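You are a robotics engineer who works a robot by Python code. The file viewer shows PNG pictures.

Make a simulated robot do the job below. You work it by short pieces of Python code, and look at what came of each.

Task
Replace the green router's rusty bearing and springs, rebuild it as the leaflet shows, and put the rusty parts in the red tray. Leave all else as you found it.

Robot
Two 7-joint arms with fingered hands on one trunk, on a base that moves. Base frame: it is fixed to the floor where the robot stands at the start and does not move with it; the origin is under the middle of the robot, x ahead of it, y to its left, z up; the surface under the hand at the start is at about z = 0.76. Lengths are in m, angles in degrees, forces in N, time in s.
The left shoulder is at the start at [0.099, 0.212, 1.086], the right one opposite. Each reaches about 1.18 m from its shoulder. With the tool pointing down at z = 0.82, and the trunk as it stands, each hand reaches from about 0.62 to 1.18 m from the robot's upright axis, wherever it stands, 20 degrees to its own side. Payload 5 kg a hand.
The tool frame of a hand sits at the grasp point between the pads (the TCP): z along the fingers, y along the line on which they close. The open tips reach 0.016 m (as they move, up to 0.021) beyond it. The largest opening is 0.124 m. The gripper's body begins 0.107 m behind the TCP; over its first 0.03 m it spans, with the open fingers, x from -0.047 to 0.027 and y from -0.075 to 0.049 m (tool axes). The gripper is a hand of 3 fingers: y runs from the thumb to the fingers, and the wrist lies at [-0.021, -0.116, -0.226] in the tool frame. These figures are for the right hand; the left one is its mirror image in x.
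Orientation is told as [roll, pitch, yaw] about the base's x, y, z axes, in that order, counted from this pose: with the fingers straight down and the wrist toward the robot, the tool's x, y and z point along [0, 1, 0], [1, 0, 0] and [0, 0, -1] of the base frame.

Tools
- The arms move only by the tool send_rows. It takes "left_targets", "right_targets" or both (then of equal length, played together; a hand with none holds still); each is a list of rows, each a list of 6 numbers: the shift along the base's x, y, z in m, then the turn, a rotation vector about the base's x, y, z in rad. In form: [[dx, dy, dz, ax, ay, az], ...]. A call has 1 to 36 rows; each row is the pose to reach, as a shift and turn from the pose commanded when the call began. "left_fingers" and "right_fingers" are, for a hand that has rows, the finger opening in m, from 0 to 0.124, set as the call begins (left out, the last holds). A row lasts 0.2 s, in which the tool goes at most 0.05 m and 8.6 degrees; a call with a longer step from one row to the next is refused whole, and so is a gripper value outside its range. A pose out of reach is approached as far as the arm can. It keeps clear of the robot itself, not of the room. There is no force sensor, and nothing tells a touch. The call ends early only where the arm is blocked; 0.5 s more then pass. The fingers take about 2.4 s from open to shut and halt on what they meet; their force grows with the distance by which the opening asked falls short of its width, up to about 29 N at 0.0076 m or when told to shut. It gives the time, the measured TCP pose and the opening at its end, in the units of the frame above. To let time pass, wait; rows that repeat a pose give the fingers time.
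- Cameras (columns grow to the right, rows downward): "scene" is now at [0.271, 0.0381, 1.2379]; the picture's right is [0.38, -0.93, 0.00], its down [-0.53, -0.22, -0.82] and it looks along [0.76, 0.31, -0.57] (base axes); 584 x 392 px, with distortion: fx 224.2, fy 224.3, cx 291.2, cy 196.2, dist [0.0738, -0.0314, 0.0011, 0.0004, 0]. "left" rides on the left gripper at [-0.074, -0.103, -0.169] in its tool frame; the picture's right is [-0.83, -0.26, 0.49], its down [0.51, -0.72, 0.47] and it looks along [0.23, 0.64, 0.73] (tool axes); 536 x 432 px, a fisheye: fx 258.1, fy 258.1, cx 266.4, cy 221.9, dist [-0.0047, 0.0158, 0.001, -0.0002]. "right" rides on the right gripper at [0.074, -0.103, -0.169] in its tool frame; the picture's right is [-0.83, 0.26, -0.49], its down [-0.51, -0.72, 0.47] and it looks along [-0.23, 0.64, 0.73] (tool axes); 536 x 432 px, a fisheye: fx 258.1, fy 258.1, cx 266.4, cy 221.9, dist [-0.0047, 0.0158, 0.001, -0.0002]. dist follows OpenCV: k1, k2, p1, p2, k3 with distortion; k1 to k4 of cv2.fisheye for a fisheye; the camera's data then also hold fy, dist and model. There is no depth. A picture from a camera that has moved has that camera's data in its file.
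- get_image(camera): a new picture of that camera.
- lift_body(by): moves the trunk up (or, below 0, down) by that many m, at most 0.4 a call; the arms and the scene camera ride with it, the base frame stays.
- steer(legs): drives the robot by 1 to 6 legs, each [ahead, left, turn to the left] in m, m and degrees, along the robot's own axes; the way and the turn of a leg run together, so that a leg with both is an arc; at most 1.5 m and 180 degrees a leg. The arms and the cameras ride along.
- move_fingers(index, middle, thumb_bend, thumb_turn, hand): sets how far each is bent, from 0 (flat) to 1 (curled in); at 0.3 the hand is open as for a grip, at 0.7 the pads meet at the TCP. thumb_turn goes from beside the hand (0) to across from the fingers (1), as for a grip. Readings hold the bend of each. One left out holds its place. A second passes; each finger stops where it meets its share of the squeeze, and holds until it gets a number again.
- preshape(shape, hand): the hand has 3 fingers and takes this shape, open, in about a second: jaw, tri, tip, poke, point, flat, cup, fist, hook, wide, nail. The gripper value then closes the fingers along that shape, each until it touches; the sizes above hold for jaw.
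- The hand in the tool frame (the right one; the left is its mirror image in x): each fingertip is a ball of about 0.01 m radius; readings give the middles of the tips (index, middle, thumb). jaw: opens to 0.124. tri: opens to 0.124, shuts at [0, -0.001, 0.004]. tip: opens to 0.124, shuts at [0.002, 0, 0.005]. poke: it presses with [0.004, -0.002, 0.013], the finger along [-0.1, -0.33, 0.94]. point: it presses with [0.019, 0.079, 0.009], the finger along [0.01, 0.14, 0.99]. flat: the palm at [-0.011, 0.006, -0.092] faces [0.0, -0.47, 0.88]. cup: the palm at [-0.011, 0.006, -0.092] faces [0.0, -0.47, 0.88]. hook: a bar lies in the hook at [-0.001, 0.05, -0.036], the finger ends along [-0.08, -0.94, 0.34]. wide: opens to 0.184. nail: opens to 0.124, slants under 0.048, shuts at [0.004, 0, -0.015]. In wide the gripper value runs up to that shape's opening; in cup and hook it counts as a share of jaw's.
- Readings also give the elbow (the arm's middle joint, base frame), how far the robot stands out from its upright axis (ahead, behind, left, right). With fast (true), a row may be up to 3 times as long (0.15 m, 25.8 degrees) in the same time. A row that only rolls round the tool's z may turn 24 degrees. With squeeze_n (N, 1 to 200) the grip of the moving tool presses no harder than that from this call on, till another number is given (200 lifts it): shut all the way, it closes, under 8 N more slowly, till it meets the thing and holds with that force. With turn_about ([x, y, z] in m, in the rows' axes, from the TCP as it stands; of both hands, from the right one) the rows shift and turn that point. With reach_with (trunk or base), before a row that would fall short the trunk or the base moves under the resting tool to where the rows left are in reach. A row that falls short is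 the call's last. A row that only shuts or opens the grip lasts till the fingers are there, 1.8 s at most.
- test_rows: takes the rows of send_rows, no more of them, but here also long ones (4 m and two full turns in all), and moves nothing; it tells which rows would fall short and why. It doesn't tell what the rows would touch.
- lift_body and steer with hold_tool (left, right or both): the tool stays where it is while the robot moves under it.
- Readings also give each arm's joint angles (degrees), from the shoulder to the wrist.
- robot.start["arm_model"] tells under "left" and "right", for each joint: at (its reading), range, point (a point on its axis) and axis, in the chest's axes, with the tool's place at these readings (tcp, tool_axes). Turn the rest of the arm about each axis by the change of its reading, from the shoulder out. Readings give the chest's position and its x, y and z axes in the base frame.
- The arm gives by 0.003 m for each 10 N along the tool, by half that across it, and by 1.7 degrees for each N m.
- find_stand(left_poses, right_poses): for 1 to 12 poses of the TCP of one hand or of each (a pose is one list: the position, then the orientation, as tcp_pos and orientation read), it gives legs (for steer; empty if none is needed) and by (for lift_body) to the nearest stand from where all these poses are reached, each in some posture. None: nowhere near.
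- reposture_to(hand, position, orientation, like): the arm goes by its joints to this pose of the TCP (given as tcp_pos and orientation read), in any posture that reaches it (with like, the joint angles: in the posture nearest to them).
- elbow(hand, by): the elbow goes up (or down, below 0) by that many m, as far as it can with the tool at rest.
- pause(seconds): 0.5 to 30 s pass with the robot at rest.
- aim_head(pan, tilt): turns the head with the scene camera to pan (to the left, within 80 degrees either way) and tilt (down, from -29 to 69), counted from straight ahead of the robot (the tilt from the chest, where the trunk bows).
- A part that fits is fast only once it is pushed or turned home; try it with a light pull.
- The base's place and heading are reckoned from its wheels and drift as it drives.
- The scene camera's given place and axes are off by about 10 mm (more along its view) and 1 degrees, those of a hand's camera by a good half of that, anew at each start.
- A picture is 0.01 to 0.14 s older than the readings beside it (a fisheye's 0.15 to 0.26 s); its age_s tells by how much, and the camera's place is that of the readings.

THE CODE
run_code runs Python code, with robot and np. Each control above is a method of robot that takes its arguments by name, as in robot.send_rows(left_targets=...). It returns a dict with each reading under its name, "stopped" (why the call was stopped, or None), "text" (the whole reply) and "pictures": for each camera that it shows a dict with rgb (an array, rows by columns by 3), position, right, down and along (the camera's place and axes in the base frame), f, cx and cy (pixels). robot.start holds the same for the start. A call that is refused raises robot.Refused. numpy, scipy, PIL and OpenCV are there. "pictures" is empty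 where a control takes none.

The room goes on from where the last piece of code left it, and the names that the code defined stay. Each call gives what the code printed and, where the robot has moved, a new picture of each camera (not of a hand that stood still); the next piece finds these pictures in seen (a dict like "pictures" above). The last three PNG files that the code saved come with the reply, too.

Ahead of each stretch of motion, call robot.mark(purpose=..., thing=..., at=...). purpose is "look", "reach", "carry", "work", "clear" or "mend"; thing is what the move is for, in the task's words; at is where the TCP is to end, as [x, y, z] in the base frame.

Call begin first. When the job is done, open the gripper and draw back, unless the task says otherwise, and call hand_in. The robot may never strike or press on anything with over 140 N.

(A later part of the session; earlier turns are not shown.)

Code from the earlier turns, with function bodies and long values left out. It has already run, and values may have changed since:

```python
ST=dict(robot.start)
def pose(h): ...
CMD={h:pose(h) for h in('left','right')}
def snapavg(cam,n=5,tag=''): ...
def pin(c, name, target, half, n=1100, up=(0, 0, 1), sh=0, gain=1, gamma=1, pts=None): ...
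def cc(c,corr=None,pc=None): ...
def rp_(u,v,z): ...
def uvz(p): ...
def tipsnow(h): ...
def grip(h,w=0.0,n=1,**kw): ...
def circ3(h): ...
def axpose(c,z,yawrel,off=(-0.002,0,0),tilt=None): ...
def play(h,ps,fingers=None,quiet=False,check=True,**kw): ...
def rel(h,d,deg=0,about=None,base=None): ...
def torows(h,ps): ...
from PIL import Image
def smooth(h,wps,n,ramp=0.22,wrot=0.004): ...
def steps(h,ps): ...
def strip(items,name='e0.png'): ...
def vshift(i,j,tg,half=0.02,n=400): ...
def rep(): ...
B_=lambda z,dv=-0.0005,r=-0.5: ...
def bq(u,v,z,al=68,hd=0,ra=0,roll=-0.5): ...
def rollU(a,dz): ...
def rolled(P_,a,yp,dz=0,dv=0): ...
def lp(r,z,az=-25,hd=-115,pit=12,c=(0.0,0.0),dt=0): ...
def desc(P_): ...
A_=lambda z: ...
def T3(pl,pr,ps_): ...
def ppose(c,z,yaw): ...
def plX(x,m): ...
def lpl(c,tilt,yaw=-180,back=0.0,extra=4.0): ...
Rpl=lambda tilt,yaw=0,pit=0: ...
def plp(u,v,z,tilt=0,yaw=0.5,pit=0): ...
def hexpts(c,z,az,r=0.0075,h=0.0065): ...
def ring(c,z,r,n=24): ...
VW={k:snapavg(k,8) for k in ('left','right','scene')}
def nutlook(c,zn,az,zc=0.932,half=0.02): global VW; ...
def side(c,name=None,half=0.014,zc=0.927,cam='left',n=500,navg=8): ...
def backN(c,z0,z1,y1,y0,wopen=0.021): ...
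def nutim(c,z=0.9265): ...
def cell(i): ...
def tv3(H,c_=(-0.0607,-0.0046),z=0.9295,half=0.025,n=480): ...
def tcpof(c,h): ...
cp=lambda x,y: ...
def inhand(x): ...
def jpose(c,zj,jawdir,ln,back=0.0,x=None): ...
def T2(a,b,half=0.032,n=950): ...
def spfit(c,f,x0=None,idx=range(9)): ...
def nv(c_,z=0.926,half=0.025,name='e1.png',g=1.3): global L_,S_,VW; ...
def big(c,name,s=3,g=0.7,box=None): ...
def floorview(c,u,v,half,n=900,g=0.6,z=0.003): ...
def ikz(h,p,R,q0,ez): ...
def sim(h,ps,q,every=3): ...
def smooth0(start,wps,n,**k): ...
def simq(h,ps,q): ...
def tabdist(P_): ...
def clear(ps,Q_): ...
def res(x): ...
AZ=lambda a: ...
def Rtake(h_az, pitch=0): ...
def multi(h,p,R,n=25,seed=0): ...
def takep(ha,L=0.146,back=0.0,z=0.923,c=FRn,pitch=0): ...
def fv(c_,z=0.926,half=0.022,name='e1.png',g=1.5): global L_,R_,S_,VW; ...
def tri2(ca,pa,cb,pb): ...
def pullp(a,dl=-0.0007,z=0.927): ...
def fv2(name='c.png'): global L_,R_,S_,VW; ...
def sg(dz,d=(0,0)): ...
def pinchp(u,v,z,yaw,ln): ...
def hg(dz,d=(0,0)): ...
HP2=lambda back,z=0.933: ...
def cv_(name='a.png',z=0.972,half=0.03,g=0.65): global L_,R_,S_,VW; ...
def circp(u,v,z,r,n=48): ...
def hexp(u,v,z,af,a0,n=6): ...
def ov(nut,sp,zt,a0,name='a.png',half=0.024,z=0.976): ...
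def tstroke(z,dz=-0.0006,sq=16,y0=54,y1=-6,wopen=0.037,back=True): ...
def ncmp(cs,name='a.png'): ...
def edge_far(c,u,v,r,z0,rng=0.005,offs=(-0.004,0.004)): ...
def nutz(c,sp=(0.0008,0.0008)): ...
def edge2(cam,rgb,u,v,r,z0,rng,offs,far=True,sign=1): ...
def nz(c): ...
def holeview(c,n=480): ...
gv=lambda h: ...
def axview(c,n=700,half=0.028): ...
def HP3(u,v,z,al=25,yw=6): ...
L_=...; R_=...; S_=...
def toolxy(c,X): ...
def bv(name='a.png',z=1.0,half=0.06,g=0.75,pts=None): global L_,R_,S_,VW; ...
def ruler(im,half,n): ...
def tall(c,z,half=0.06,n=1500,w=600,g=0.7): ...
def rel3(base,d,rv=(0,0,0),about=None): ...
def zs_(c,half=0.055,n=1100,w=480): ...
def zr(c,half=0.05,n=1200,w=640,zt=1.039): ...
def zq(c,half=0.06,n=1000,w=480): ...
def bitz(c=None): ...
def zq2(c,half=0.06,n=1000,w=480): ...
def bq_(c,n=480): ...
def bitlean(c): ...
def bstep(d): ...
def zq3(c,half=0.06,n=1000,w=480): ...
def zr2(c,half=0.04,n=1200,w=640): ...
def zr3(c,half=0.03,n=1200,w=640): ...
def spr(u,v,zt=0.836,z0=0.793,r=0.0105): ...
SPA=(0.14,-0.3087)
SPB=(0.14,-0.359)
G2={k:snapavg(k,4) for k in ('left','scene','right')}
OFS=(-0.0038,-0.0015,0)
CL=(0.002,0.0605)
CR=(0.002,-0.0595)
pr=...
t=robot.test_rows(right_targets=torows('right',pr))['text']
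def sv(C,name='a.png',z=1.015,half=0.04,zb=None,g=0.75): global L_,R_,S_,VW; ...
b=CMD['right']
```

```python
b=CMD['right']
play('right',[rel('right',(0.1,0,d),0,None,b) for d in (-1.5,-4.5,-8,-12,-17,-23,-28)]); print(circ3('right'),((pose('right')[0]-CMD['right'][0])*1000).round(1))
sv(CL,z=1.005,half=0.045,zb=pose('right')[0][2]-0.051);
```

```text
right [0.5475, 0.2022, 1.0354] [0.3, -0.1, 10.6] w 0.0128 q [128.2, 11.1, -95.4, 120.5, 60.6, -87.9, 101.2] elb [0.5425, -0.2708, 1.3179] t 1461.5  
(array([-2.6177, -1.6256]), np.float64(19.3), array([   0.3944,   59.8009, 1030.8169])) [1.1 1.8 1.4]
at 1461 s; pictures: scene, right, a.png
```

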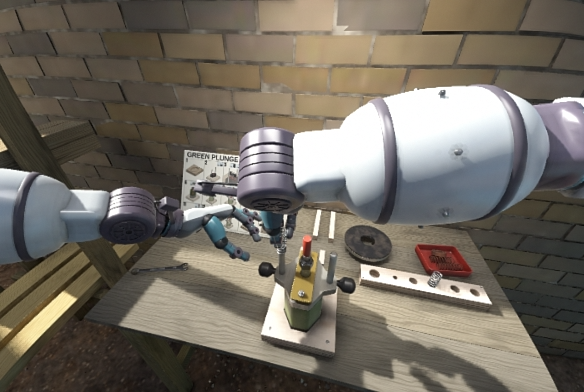

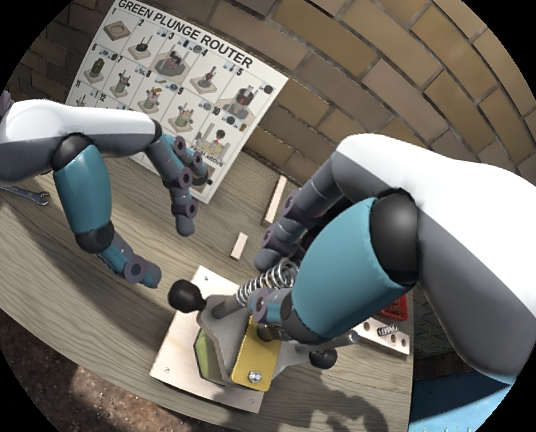

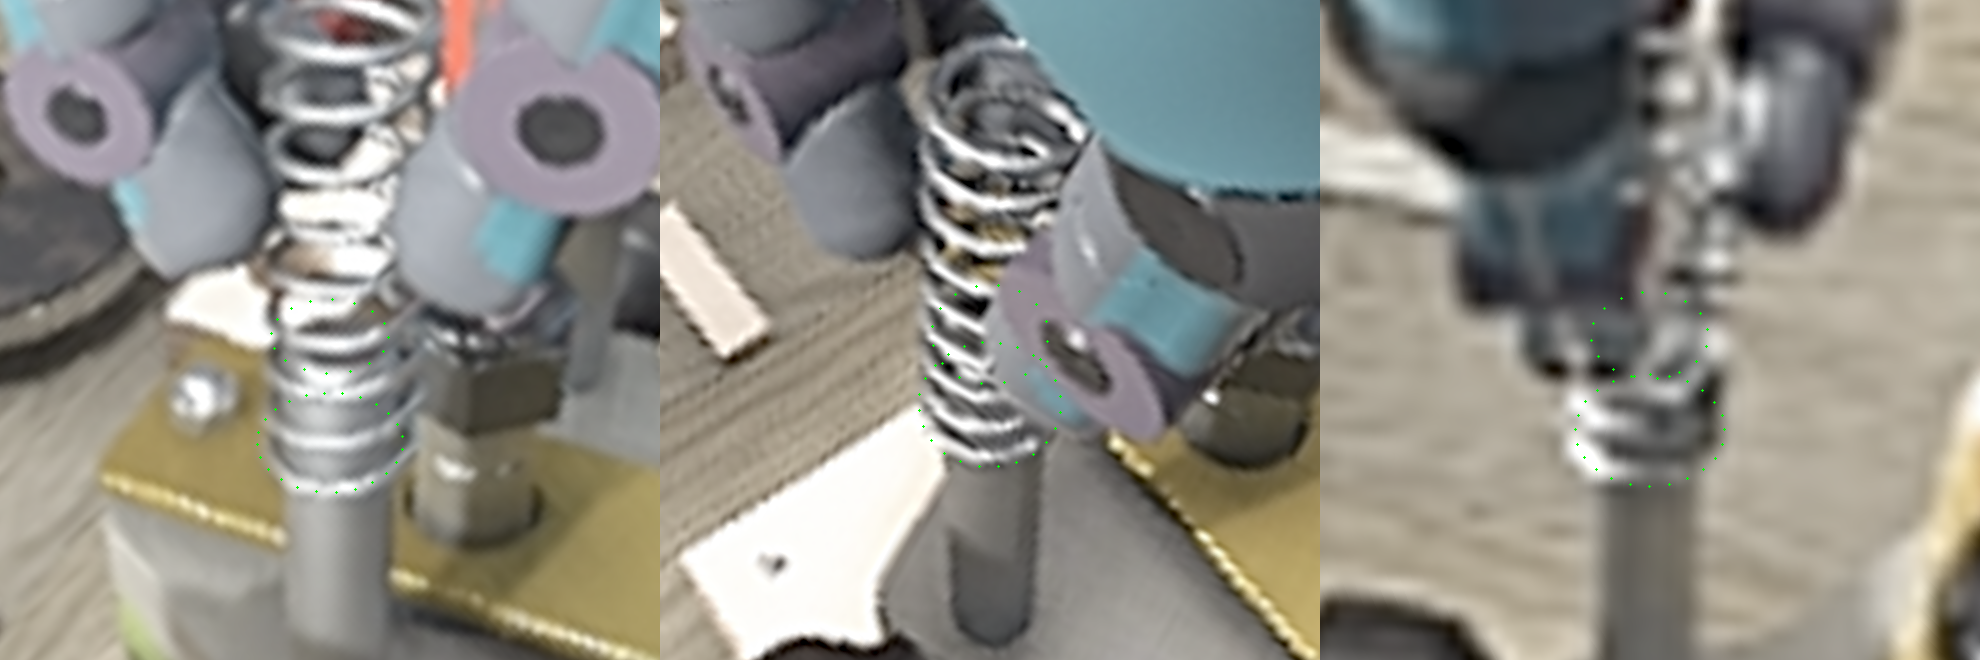

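```python
b=CMD['right']
pr=smooth('right',[rel('right',(0.6,0,-76),0,None,b)],10,ramp=0.35)
play('right',pr); print(circ3('right'),((pose('right')[0]-CMD['right'][0])*1000).round(1))
robot.mark(purpose='clear',thing='new spring',at=[float(x) for x in b[0]+[0,0,0.04]])
grip('right',0.041)
sv(CL,z=0.955,half=0.065,zb=0.907);
```

```text
right [0.5478, 0.2017, 0.9595] [0.2, 0.0, 10.7] w 0.0132 q [123.6, 10.2, -101.2, 120.2, 53.2, -85.6, 104.1] elb [0.5495, -0.2585, 1.2756] t 1463.8  
(array([-2.8785, -2.4333]), np.float64(18.6), array([ -0.2135,  58.9787, 955.6233])) [0.8 1.2 1.5]
right [0.55, 0.2014, 0.9584] [0.3, -0.1, 10.7] w 0.0421 q [123.7, 10.3, -101.3, 120.2, 53.2, -85.6, 104.1] elb [0.5495, -0.2585, 1.2756] t 1465.3  
[[0.0077, 0.0299, 0.0044], [-0.0155, 0.0297, 0.0046], [0.0007, -0.0333, 0.0027]] give [3.  0.9 0.4]
at 1465 s; pictures: scene, right, a.png
```

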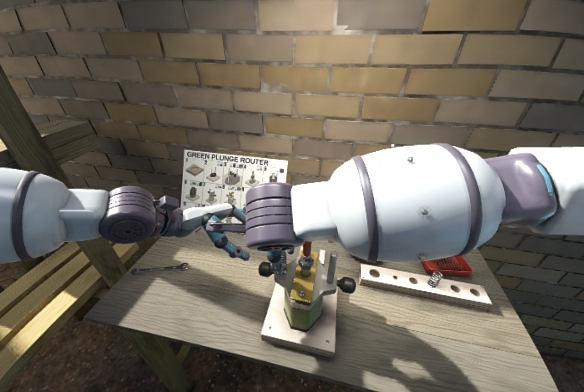

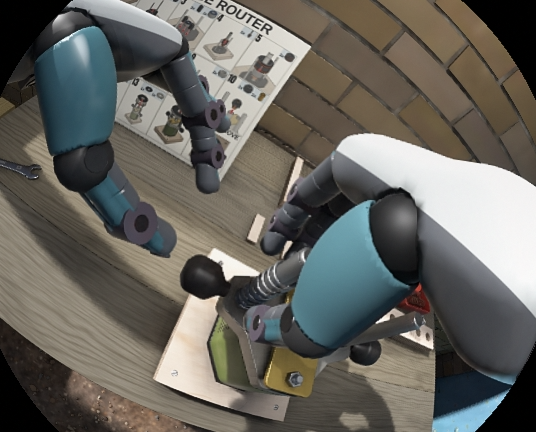

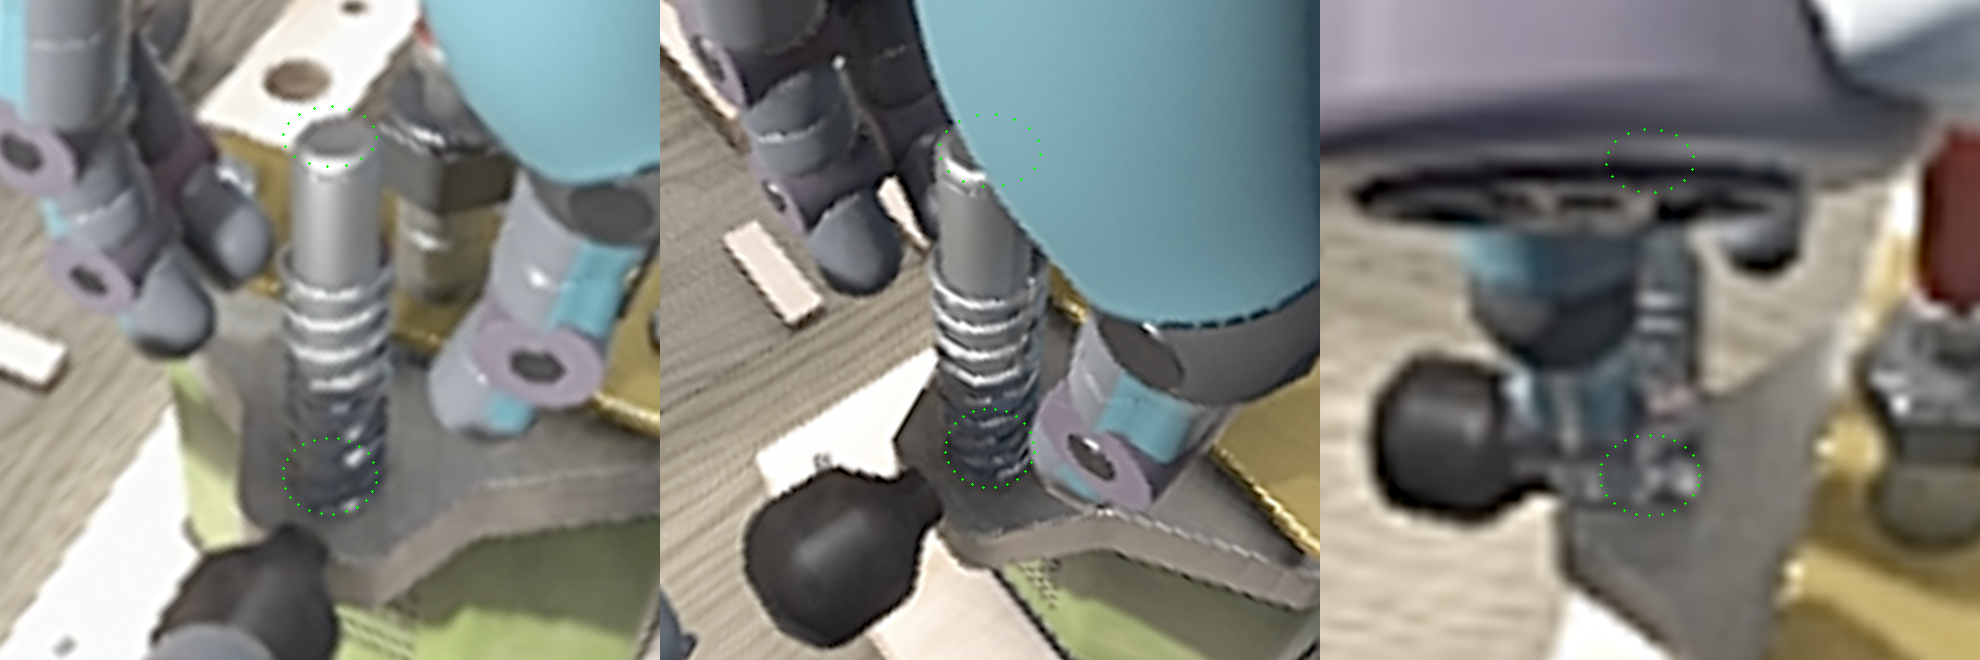

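```python
p0,R0=CMD['right']; OFS=(-0.003,0,0)
pr=smooth('right',[(p0+[0,0,0.04],R0),(p0+[0,0,0.08],R0),axpose((0.018,0.04),1.076,0,OFS),axpose((0.065,-0.07),1.07,0,OFS),axpose((0.11,-0.22),1.01,0,OFS),axpose((0.136,-0.34),0.925,0,OFS),axpose((0.1398,-0.3588),0.868,0,OFS)],26,ramp=0.22); print(steps('right',pr))
P_=np.array([uvz(p) for p,R in pr]); print(P_[:15].round(3))
sim('right',pr,ST['right_joint angles'],6)
robot.mark(purpose='reach',thing='new spring',at=[float(x) for x in axpose(SPB,0.824,0,OFS)[0]])
if all(p[2]>1.058 for p in P_ if -0.04<p[1]<0.05):
    play('right',pr)
    Rn=snapavg('right',6); Sn=snapavg('scene',6); Ln=snapavg('left',6)
    pts=spr(*SPB,0.842)
    Image.fromarray(np.hstack([pin(cc(c),None,rp_(*SPB,0.83),0.05,660,sh=0.7,gamma=0.8,pts=pts) for c in (Rn,Sn)]+[pin(cc(Ln),None,rp_(0,0,0.97),0.09,660,sh=0.7,gamma=0.8)])).save('a.png')
    print([uvz(t).round(4) for t in tipsnow('right')],bitz(Ln))
```

```text
(np.float64(0.033), np.float64(0.0))
[[ 0.001  0.061  0.96 ]
 [ 0.001  0.061  0.969]
 [ 0.001  0.061  0.985]
 [ 0.001  0.061  1.008]
 [ 0.001  0.061  1.035]
 [ 0.009  0.053  1.066]
 [ 0.022  0.037  1.076]
 [ 0.034  0.014  1.075]
 [ 0.046 -0.015  1.074]
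 [ 0.057 -0.046  1.072]
 [ 0.067 -0.074  1.069]
 [ 0.077 -0.101  1.063]
 [ 0.085 -0.127  1.054]
 [ 0.093 -0.154  1.043]
 [ 0.1   -0.18   1.03 ]]
[ 124.   10. -101.  120.   54.  -86.  104.] 0.0 elb [-0.08 -0.39  1.28] wr [-0.11  0.04  1.19] tcp [0.   0.06 0.96] yaw -0
[131.  15. -93. 119.  65. -87.  96.] 0.0 elb [-0.1  -0.43  1.34] wr [-0.09  0.02  1.3 ] tcp [0.02 0.04 1.08] yaw -0
[129.  34. -96. 120.  62. -78.  80.] 0.0 elb [-0.18 -0.56  1.31] wr [-0.03 -0.15  1.28] tcp [ 0.09 -0.13  1.05] yaw -0
[ 123.   48. -101.  115.   57.  -64.   66.] 0.0 elb [-0.26 -0.65  1.26] wr [ 0.01 -0.31  1.2 ] tcp [ 0.13 -0.28  0.97] yaw -0
[ 116.   52. -104.  109.   50.  -53.   63.] 0.0 elb [-0.29 -0.67  1.21] wr [ 0.02 -0.38  1.1 ] tcp [ 0.14 -0.36  0.87] yaw -0
[ 116.   52. -104.  109.   50.  -53.   63.] 0.0 elb [-0.29 -0.67  1.21] wr [ 0.02 -0.38  1.09] tcp [ 0.14 -0.36  0.87] yaw -0
right [0.7601, -0.1835, 0.8689] [0.3, -0.1, 10.7] w 0.0421 q [113.8, 52.2, -103.1, 108.6, 49.5, -53.2, 61.9] elb [0.3947, -0.5688, 1.2098] t 1470.9  
[array([ 0.1699, -0.3481,  0.8646]), array([ 0.1698, -0.3713,  0.8643]), array([ 0.1077, -0.3552,  0.8657])] (np.float64(989.5), np.float64(970.3), np.float64(19.2))
at 1471 s; pictures: scene, right, a.png
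```

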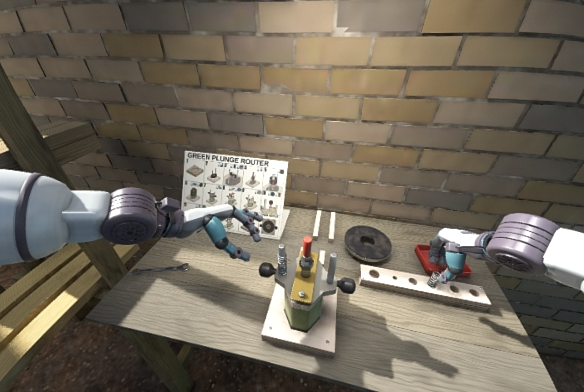

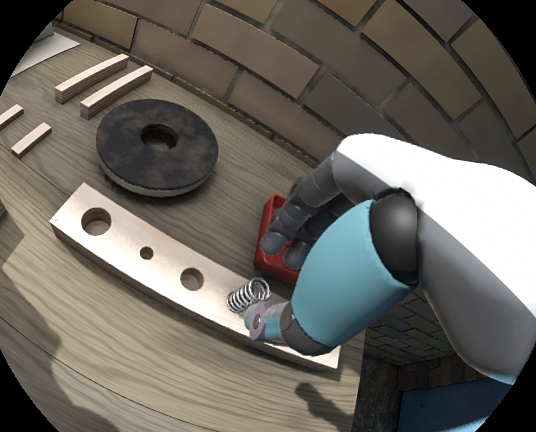

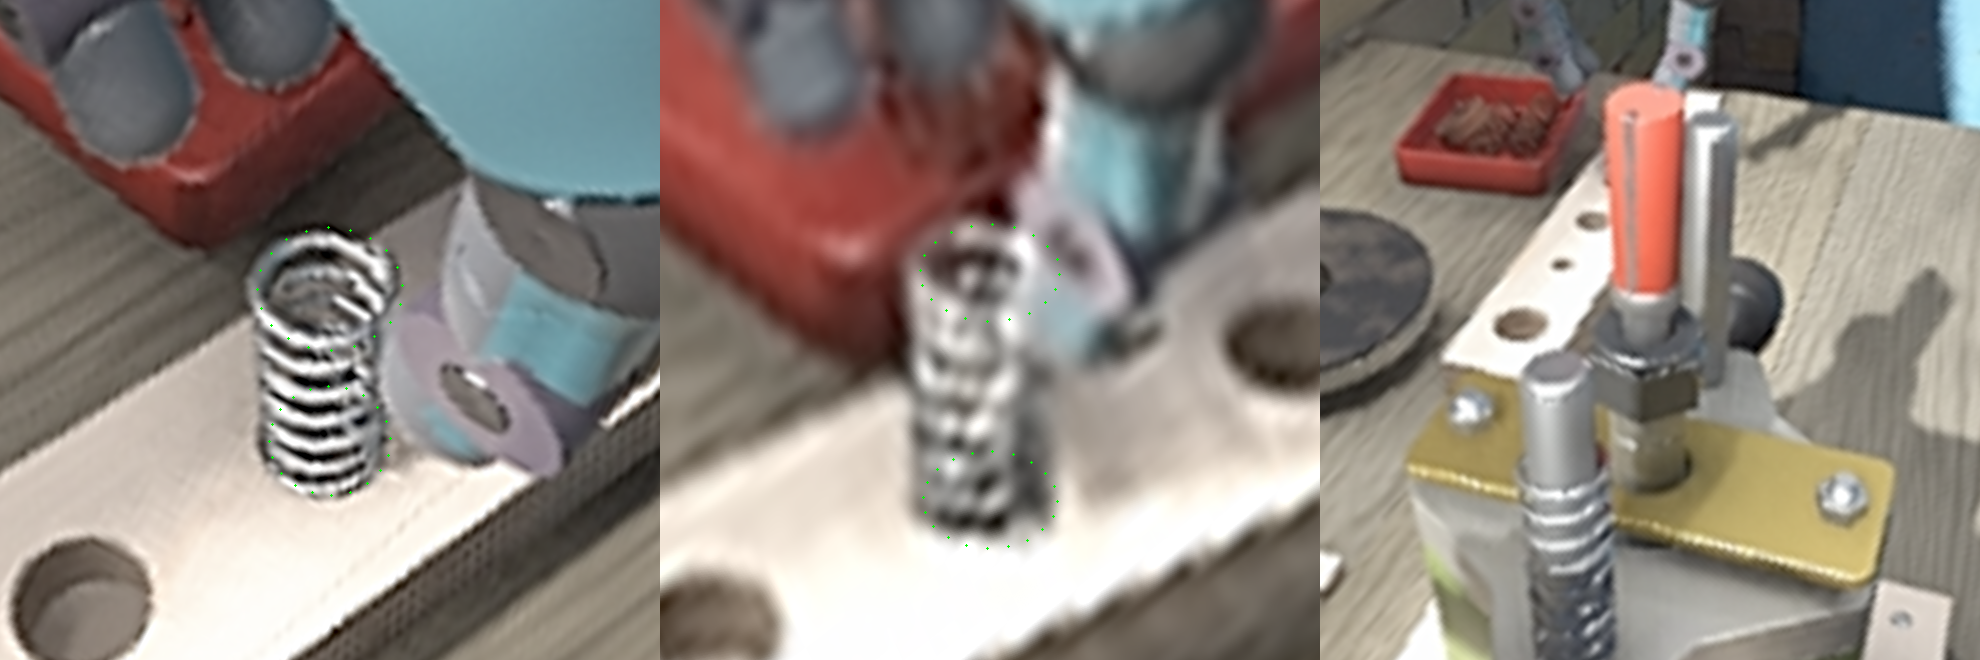

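```python
b=CMD['right']
play('right',[rel('right',d,0,None,b) for d in ((0,0.2,-3),(0.1,0.6,-12),(0.1,1.1,-24),(0.1,1.1,-35),(0.1,1.1,-42),(0.1,1.1,-45))],quiet=True)
grip('right',0,squeeze_n=12); print(circ3('right'))
b=CMD['right']
robot.mark(purpose='carry',thing='new spring',at=[float(x) for x in axpose(CR,0.958,0,OFS)[0]])
play('right',[rel('right',(0,0,d),0,None,b) for d in (2,7,15,24,33,42)]); print(circ3('right'),ST['right_fingertips'])
G3={k:snapavg(k,4) for k in ('scene','right')}
Image.fromarray(np.hstack([pin(cc(c),None,rp_(*s,0.84),0.06,660,sh=0.7,gamma=0.8) for c,s in ((G2['right'],SPA),(G3['right'],SPB),(G3['scene'],SPB))])).save('a.png')
```

```text
right [0.7609, -0.1788, 0.8243] [0.3, -0.1, 10.7] w 0.013 q [110.4, 50.9, -104.0, 106.7, 45.3, -50.9, 64.3] elb [0.3999, -0.5608, 1.1864] t 1474.2  
[[0.0095, 0.0106, 0.0058], [-0.0168, 0.0154, 0.0047], [0.0007, -0.02, 0.003]] give [1.1 3.6 1.3]
(array([-6.283 , -1.4265]), np.float64(19.8), array([ 140.2772, -357.6207,  819.7647]))
right [0.7606, -0.1828, 0.8671] [0.3, -0.1, 10.7] w 0.0125 q [114.7, 52.1, -103.7, 108.8, 49.6, -53.1, 62.3] elb [0.3901, -0.5675, 1.2097] t 1476.1  
(array([-6.6692, -0.5955]), np.float64(18.9), array([ 140.0773, -361.8847,  863.0641])) [[0.0086, 0.0106, 0.004], [-0.0168, 0.0154, 0.0047], [0.0003, -0.0182, 0.0033]]
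at 1476 s; pictures: scene, right, a.png
```

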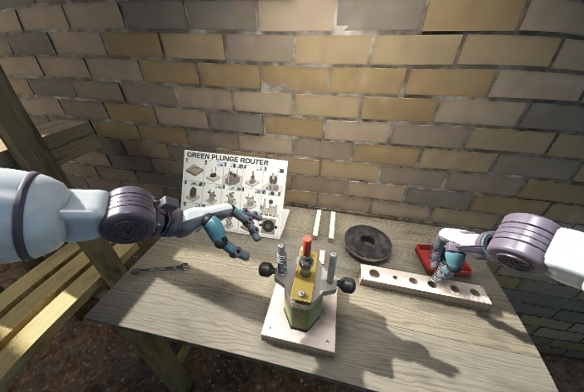

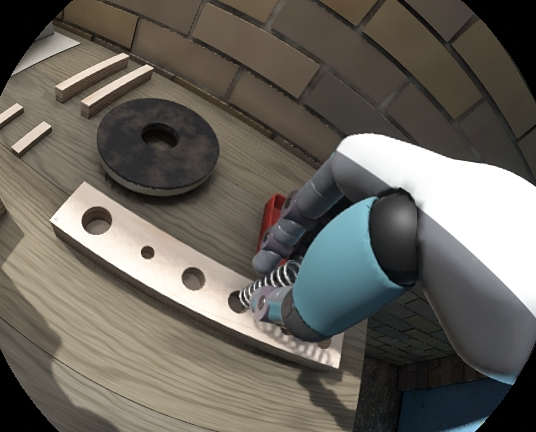

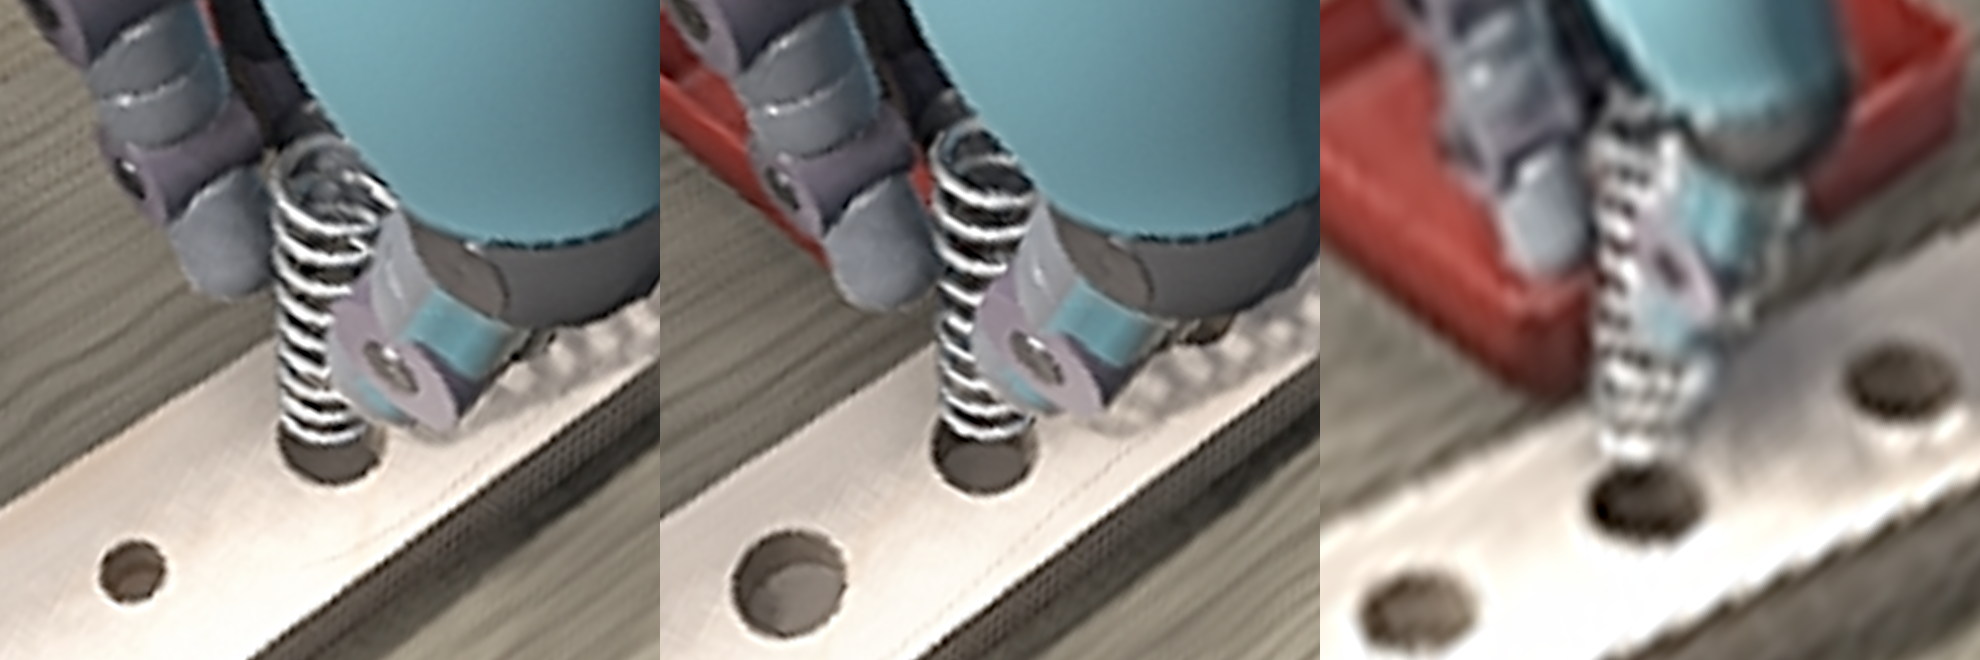

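```python
OFS=(-0.0062,-0.001,0); CRk=(-0.001,-0.0628)
pr=smooth('right',[axpose((0.137,-0.345),0.92,0,OFS),axpose((0.11,-0.26),1.015,0,OFS),axpose((0.05,-0.135),1.075,0,OFS),axpose((0.004,-0.07),1.076,0,OFS),axpose(CRk,1.063,0,OFS)],22,ramp=0.28); print(steps('right',pr))
print(np.array([uvz(p) for p,R in pr[12:]]).round(3))
play('right',pr); print(circ3('right'),ST['right_fingertips'])
sv(CR,z=1.012,half=0.033,zb=pose('right')[0][2]-0.051);
```

```text
(np.float64(0.027), np.float64(0.0))
[[ 0.083 -0.189  1.057]
 [ 0.072 -0.166  1.067]
 [ 0.06  -0.145  1.073]
 [ 0.048 -0.123  1.075]
 [ 0.032 -0.101  1.076]
 [ 0.018 -0.081  1.076]
 [ 0.008 -0.068  1.076]
 [ 0.003 -0.06   1.072]
 [ 0.    -0.057  1.065]
 [-0.    -0.057  1.063]]
right [0.5697, 0.0861, 1.0649] [0.2, -0.1, 10.7] w 0.0116 q [127.6, 27.0, -92.3, 128.4, 61.5, -86.9, 92.6] elb [0.509, -0.3974, 1.3125] t 1480.8  
(array([-6.3425, -1.7369]), np.float64(18.8), array([   0.7581,  -62.1381, 1060.5082])) [[0.0078, 0.0106, 0.0052], [-0.0154, 0.0147, 0.0044], [0.0, -0.0194, 0.0035]]
at 1481 s; pictures: scene, right, a.png
```

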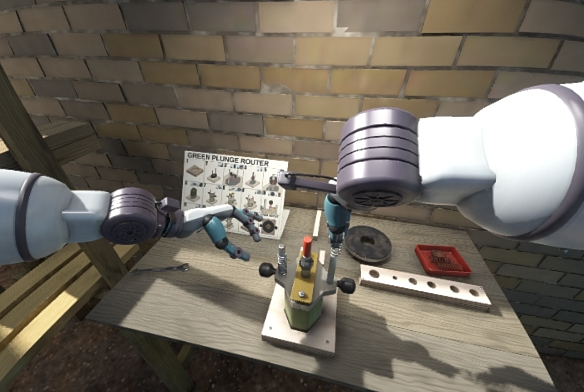

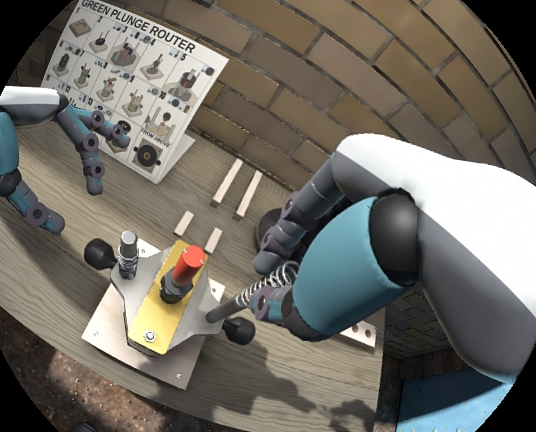

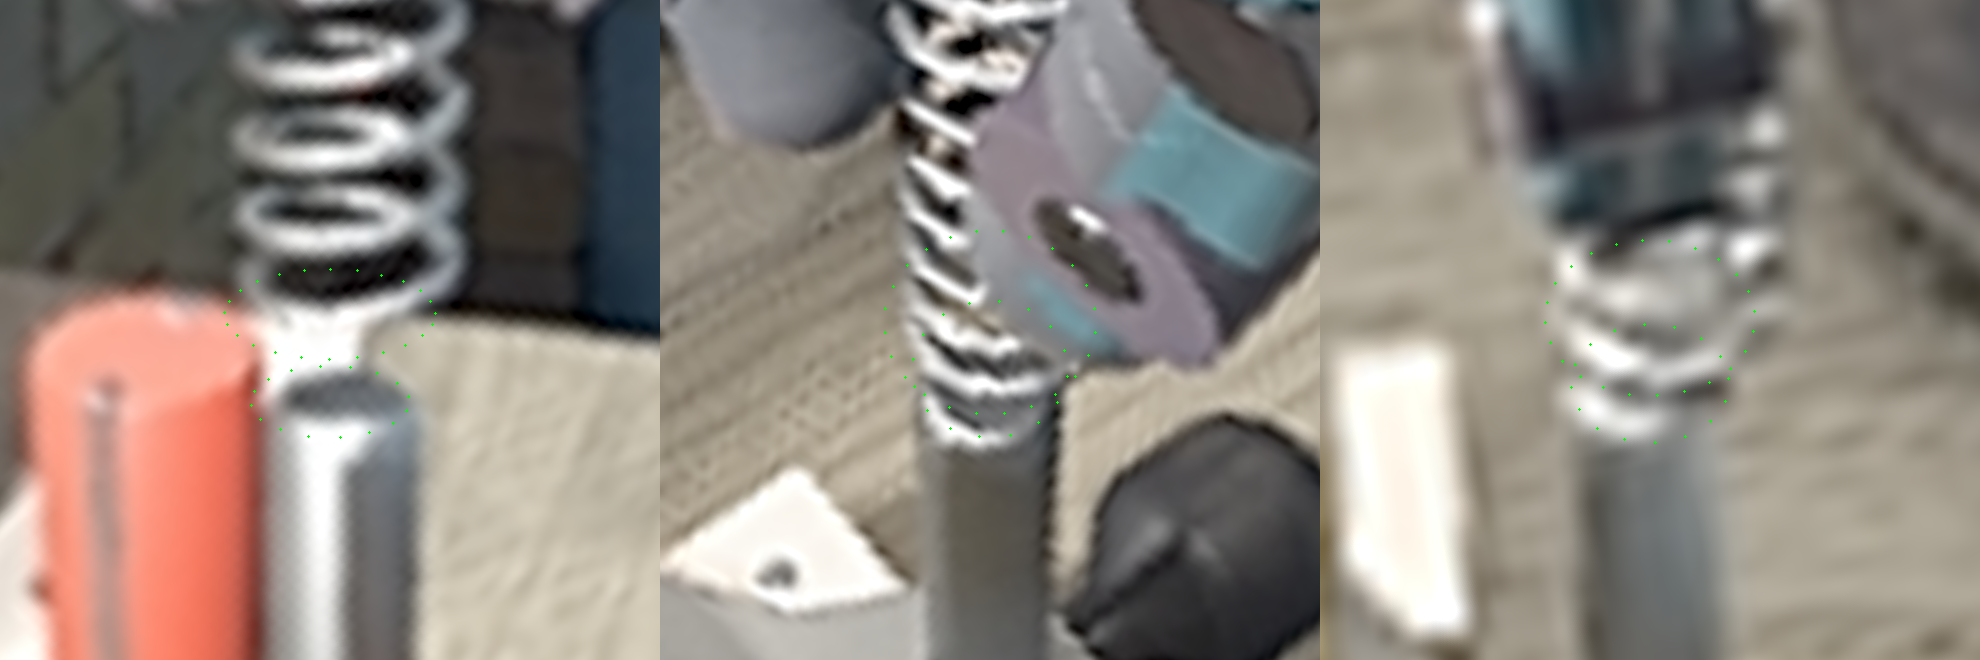

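```python
b=CMD['right']
play('right',[rel('right',d,0,None,b) for d in ((0.2,1.0,-1.0),(0.4,2.1,-3.5),(0.4,2.2,-7),(0.4,2.2,-11),(0.4,2.2,-16),(0.4,2.2,-22),(0.4,2.2,-27))]); print(circ3('right'),((pose('right')[0]-CMD['right'][0])*1000).round(1))
sv(CR,z=1.005,half=0.045,zb=pose('right')[0][2]-0.051);
```

```text
right [0.5697, 0.0873, 1.0372] [0.3, 0.0, 10.7] w 0.0115 q [125.3, 26.7, -93.8, 128.7, 58.2, -86.5, 93.6] elb [0.5113, -0.3946, 1.2921] t 1482.6  
(array([-6.3425, -1.7369]), np.float64(18.8), array([   0.9712,  -60.9509, 1032.8002])) [2.3 0.2 1.2]
at 1483 s; pictures: scene, right, a.png
```

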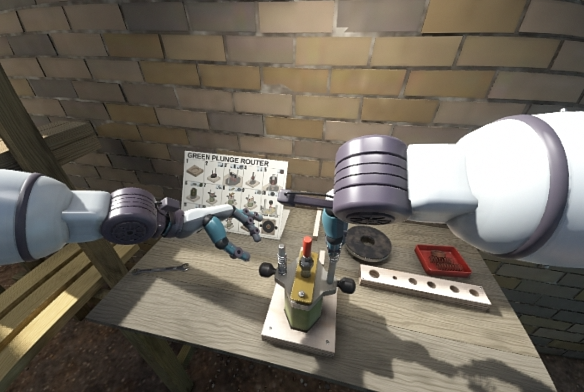

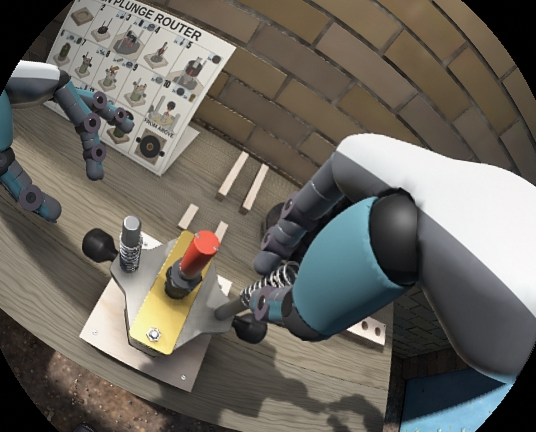

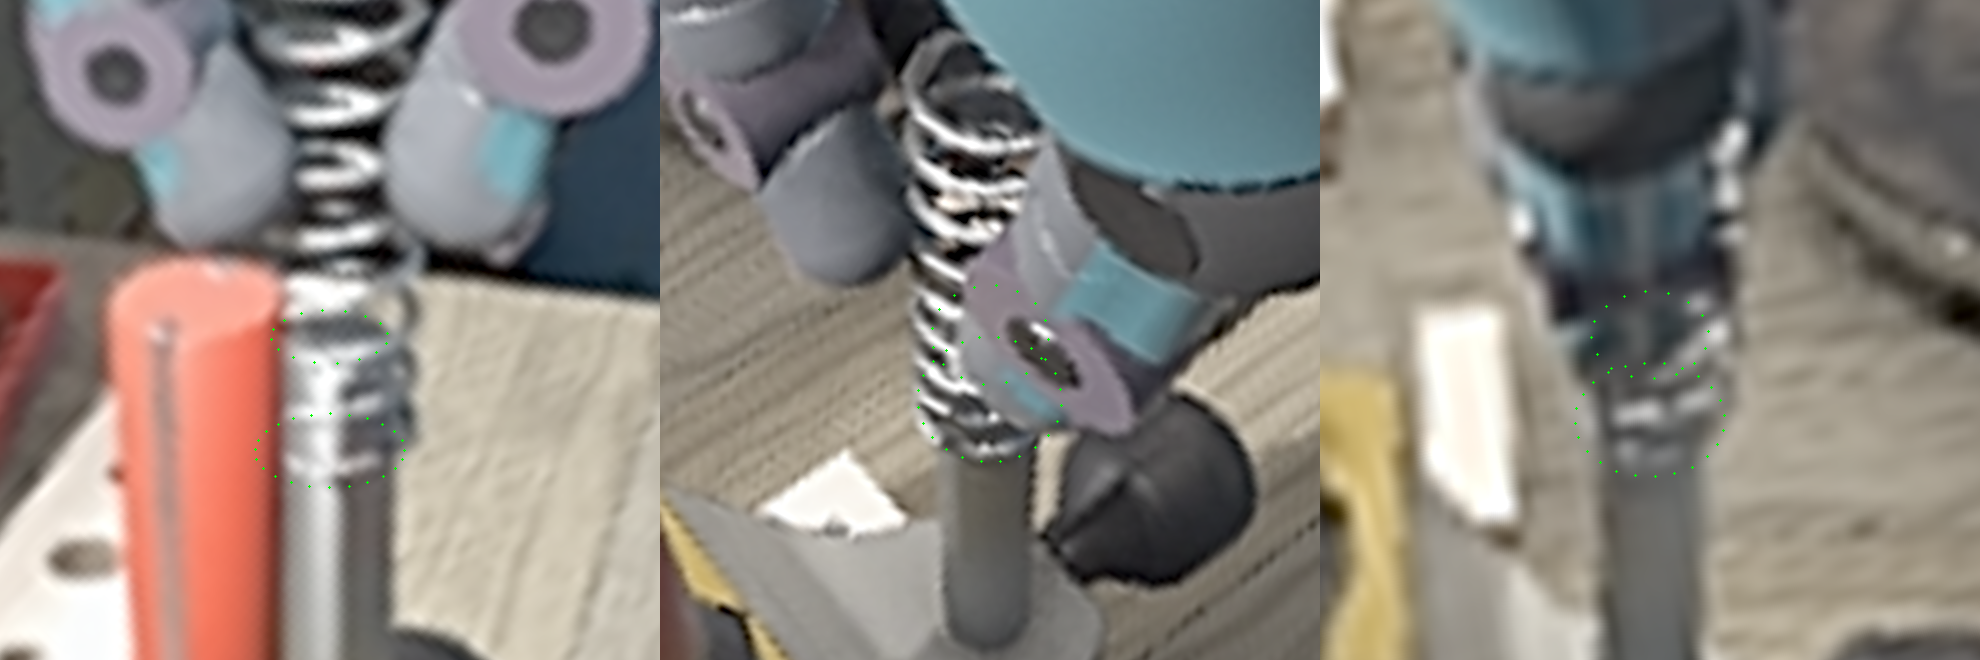

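```python
b=CMD['right']
pr=smooth('right',[rel('right',(0,0.2,-77.5),0,None,b)],10,ramp=0.35)
play('right',pr); print(circ3('right'),((pose('right')[0]-CMD['right'][0])*1000).round(1))
robot.mark(purpose='clear',thing='new spring',at=[float(x) for x in b[0]+[0,0,0.02]])
grip('right',0.04)
sv(CR,z=0.955,half=0.065,zb=0.907); print(bitz(VW['left']))
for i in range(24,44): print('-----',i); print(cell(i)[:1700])
```

```text
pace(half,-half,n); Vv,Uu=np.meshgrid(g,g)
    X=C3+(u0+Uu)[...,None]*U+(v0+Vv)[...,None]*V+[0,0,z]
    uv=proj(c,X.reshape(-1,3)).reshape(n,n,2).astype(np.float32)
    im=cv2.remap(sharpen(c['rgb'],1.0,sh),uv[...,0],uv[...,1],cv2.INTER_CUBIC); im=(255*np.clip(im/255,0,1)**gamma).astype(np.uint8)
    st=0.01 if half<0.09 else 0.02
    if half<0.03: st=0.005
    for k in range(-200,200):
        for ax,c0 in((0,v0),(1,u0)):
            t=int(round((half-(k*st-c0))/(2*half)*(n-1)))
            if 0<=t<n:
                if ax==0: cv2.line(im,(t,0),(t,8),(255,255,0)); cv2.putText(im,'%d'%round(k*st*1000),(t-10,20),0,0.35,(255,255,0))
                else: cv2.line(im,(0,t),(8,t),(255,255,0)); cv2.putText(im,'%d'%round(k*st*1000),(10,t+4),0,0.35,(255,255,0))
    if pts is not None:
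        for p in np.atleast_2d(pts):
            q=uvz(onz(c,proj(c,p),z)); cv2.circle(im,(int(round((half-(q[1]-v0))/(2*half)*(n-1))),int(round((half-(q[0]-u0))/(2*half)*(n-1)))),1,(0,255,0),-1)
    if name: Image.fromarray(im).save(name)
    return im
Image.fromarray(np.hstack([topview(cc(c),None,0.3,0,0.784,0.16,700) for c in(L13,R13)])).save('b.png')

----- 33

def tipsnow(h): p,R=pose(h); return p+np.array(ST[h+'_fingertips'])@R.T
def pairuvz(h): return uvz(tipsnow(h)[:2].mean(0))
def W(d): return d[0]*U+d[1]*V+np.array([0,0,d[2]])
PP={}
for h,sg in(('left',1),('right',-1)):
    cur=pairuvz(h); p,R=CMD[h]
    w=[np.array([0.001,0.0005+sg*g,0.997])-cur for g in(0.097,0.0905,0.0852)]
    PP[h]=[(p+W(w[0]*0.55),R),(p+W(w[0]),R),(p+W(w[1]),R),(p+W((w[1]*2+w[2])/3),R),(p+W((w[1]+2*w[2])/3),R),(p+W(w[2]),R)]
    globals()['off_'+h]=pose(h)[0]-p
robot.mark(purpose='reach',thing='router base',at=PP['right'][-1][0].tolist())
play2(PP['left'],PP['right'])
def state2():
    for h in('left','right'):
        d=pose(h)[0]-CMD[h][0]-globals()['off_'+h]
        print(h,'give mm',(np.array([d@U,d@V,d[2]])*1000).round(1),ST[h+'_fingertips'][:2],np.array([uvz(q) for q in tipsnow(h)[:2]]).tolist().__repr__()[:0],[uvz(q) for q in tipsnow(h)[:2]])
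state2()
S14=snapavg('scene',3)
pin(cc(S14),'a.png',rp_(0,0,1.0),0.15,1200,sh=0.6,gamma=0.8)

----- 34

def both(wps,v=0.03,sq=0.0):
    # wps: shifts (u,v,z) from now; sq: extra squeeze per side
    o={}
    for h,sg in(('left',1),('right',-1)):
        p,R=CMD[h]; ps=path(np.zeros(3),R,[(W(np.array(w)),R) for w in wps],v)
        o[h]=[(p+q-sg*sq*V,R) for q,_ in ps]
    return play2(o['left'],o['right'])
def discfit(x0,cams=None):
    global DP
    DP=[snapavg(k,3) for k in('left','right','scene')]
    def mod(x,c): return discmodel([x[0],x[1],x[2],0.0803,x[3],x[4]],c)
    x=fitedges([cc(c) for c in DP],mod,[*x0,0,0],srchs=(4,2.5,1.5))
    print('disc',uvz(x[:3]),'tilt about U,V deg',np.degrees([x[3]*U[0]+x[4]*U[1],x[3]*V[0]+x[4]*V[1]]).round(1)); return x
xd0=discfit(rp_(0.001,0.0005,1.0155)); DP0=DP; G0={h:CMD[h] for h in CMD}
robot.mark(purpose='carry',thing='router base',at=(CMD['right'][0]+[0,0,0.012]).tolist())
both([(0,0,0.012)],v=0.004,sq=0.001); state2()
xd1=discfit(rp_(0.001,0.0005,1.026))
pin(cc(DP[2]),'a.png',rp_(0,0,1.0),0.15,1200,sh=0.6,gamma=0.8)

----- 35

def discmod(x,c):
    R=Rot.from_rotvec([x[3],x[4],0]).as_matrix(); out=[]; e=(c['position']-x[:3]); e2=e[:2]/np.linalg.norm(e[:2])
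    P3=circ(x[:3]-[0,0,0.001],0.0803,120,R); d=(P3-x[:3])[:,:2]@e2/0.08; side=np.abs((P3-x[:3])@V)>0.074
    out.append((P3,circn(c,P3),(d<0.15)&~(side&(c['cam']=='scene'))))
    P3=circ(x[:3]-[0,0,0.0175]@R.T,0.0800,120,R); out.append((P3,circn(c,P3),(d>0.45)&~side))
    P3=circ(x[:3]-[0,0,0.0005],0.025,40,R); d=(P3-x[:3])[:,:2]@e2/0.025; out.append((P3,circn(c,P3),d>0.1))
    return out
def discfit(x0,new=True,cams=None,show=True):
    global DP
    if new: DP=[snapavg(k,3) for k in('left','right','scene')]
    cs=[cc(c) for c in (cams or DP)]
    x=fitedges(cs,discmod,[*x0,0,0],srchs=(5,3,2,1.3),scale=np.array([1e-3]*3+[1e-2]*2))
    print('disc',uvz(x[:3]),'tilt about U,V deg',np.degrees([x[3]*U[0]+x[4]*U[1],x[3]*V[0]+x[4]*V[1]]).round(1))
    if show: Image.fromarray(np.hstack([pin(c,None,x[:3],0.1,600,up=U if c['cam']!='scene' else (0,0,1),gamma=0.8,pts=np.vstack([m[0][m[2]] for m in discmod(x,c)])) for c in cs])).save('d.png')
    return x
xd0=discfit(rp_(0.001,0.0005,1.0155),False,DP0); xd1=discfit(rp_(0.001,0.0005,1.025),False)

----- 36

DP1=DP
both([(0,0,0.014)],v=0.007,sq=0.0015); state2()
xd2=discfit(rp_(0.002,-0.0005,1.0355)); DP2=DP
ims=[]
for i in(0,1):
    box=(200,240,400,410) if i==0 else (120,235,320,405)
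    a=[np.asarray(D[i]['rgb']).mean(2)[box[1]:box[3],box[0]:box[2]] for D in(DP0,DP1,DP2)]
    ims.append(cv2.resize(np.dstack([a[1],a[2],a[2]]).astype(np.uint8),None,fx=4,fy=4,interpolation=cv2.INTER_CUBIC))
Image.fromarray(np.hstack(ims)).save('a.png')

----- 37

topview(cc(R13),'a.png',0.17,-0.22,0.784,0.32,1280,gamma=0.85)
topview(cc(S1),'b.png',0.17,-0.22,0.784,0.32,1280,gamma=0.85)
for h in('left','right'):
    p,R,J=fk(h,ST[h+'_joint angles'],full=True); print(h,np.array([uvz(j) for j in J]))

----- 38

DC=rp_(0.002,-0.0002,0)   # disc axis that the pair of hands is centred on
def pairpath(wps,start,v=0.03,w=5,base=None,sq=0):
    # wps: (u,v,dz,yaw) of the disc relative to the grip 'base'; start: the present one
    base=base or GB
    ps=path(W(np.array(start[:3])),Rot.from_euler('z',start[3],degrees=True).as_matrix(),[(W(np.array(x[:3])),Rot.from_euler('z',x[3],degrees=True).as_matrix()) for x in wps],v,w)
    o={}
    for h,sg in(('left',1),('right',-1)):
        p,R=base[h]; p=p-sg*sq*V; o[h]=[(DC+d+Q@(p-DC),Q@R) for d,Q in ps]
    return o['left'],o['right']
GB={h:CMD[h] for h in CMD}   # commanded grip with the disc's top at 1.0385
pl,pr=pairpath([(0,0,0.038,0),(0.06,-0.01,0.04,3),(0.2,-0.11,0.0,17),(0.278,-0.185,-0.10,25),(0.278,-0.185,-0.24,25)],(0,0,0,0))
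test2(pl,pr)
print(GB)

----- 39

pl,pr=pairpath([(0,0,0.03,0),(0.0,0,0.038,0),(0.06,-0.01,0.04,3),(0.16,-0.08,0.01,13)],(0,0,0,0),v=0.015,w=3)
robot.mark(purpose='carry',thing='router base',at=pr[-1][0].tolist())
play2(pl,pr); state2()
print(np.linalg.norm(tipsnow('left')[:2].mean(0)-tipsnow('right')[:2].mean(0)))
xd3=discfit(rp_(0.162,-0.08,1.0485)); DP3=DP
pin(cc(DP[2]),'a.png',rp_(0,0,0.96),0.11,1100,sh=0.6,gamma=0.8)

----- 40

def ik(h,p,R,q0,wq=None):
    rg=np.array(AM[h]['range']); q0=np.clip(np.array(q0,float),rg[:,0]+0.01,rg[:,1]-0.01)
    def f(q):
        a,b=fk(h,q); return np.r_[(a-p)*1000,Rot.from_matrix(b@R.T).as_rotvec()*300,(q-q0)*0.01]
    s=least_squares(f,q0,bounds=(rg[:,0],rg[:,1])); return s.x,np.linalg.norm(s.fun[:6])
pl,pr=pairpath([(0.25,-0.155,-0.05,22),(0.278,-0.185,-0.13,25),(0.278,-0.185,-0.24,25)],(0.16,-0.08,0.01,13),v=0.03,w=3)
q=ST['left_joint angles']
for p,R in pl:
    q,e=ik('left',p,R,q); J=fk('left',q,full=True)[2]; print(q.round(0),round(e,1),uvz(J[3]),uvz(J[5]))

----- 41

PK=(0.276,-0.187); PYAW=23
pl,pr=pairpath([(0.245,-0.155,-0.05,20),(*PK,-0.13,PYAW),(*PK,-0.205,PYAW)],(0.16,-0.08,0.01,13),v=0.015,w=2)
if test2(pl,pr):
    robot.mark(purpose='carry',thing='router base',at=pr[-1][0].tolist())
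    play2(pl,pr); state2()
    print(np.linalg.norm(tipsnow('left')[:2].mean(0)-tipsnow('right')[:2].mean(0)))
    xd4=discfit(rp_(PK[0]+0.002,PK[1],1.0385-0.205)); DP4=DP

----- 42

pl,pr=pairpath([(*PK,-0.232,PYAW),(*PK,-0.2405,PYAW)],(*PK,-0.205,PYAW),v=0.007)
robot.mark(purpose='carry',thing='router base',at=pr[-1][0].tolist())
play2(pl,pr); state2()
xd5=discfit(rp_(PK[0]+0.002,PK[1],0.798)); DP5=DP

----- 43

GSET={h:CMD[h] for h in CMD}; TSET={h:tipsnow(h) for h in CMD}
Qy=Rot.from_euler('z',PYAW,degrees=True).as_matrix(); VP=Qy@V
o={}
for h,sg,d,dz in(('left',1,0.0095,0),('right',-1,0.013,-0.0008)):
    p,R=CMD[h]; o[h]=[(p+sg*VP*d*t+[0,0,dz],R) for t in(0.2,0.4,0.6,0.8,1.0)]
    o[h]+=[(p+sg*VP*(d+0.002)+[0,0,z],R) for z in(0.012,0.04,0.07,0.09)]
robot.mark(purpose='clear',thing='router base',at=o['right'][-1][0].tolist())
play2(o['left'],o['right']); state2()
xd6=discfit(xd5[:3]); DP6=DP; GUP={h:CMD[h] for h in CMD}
at 1486 s; pictures: scene, right, a.png
```

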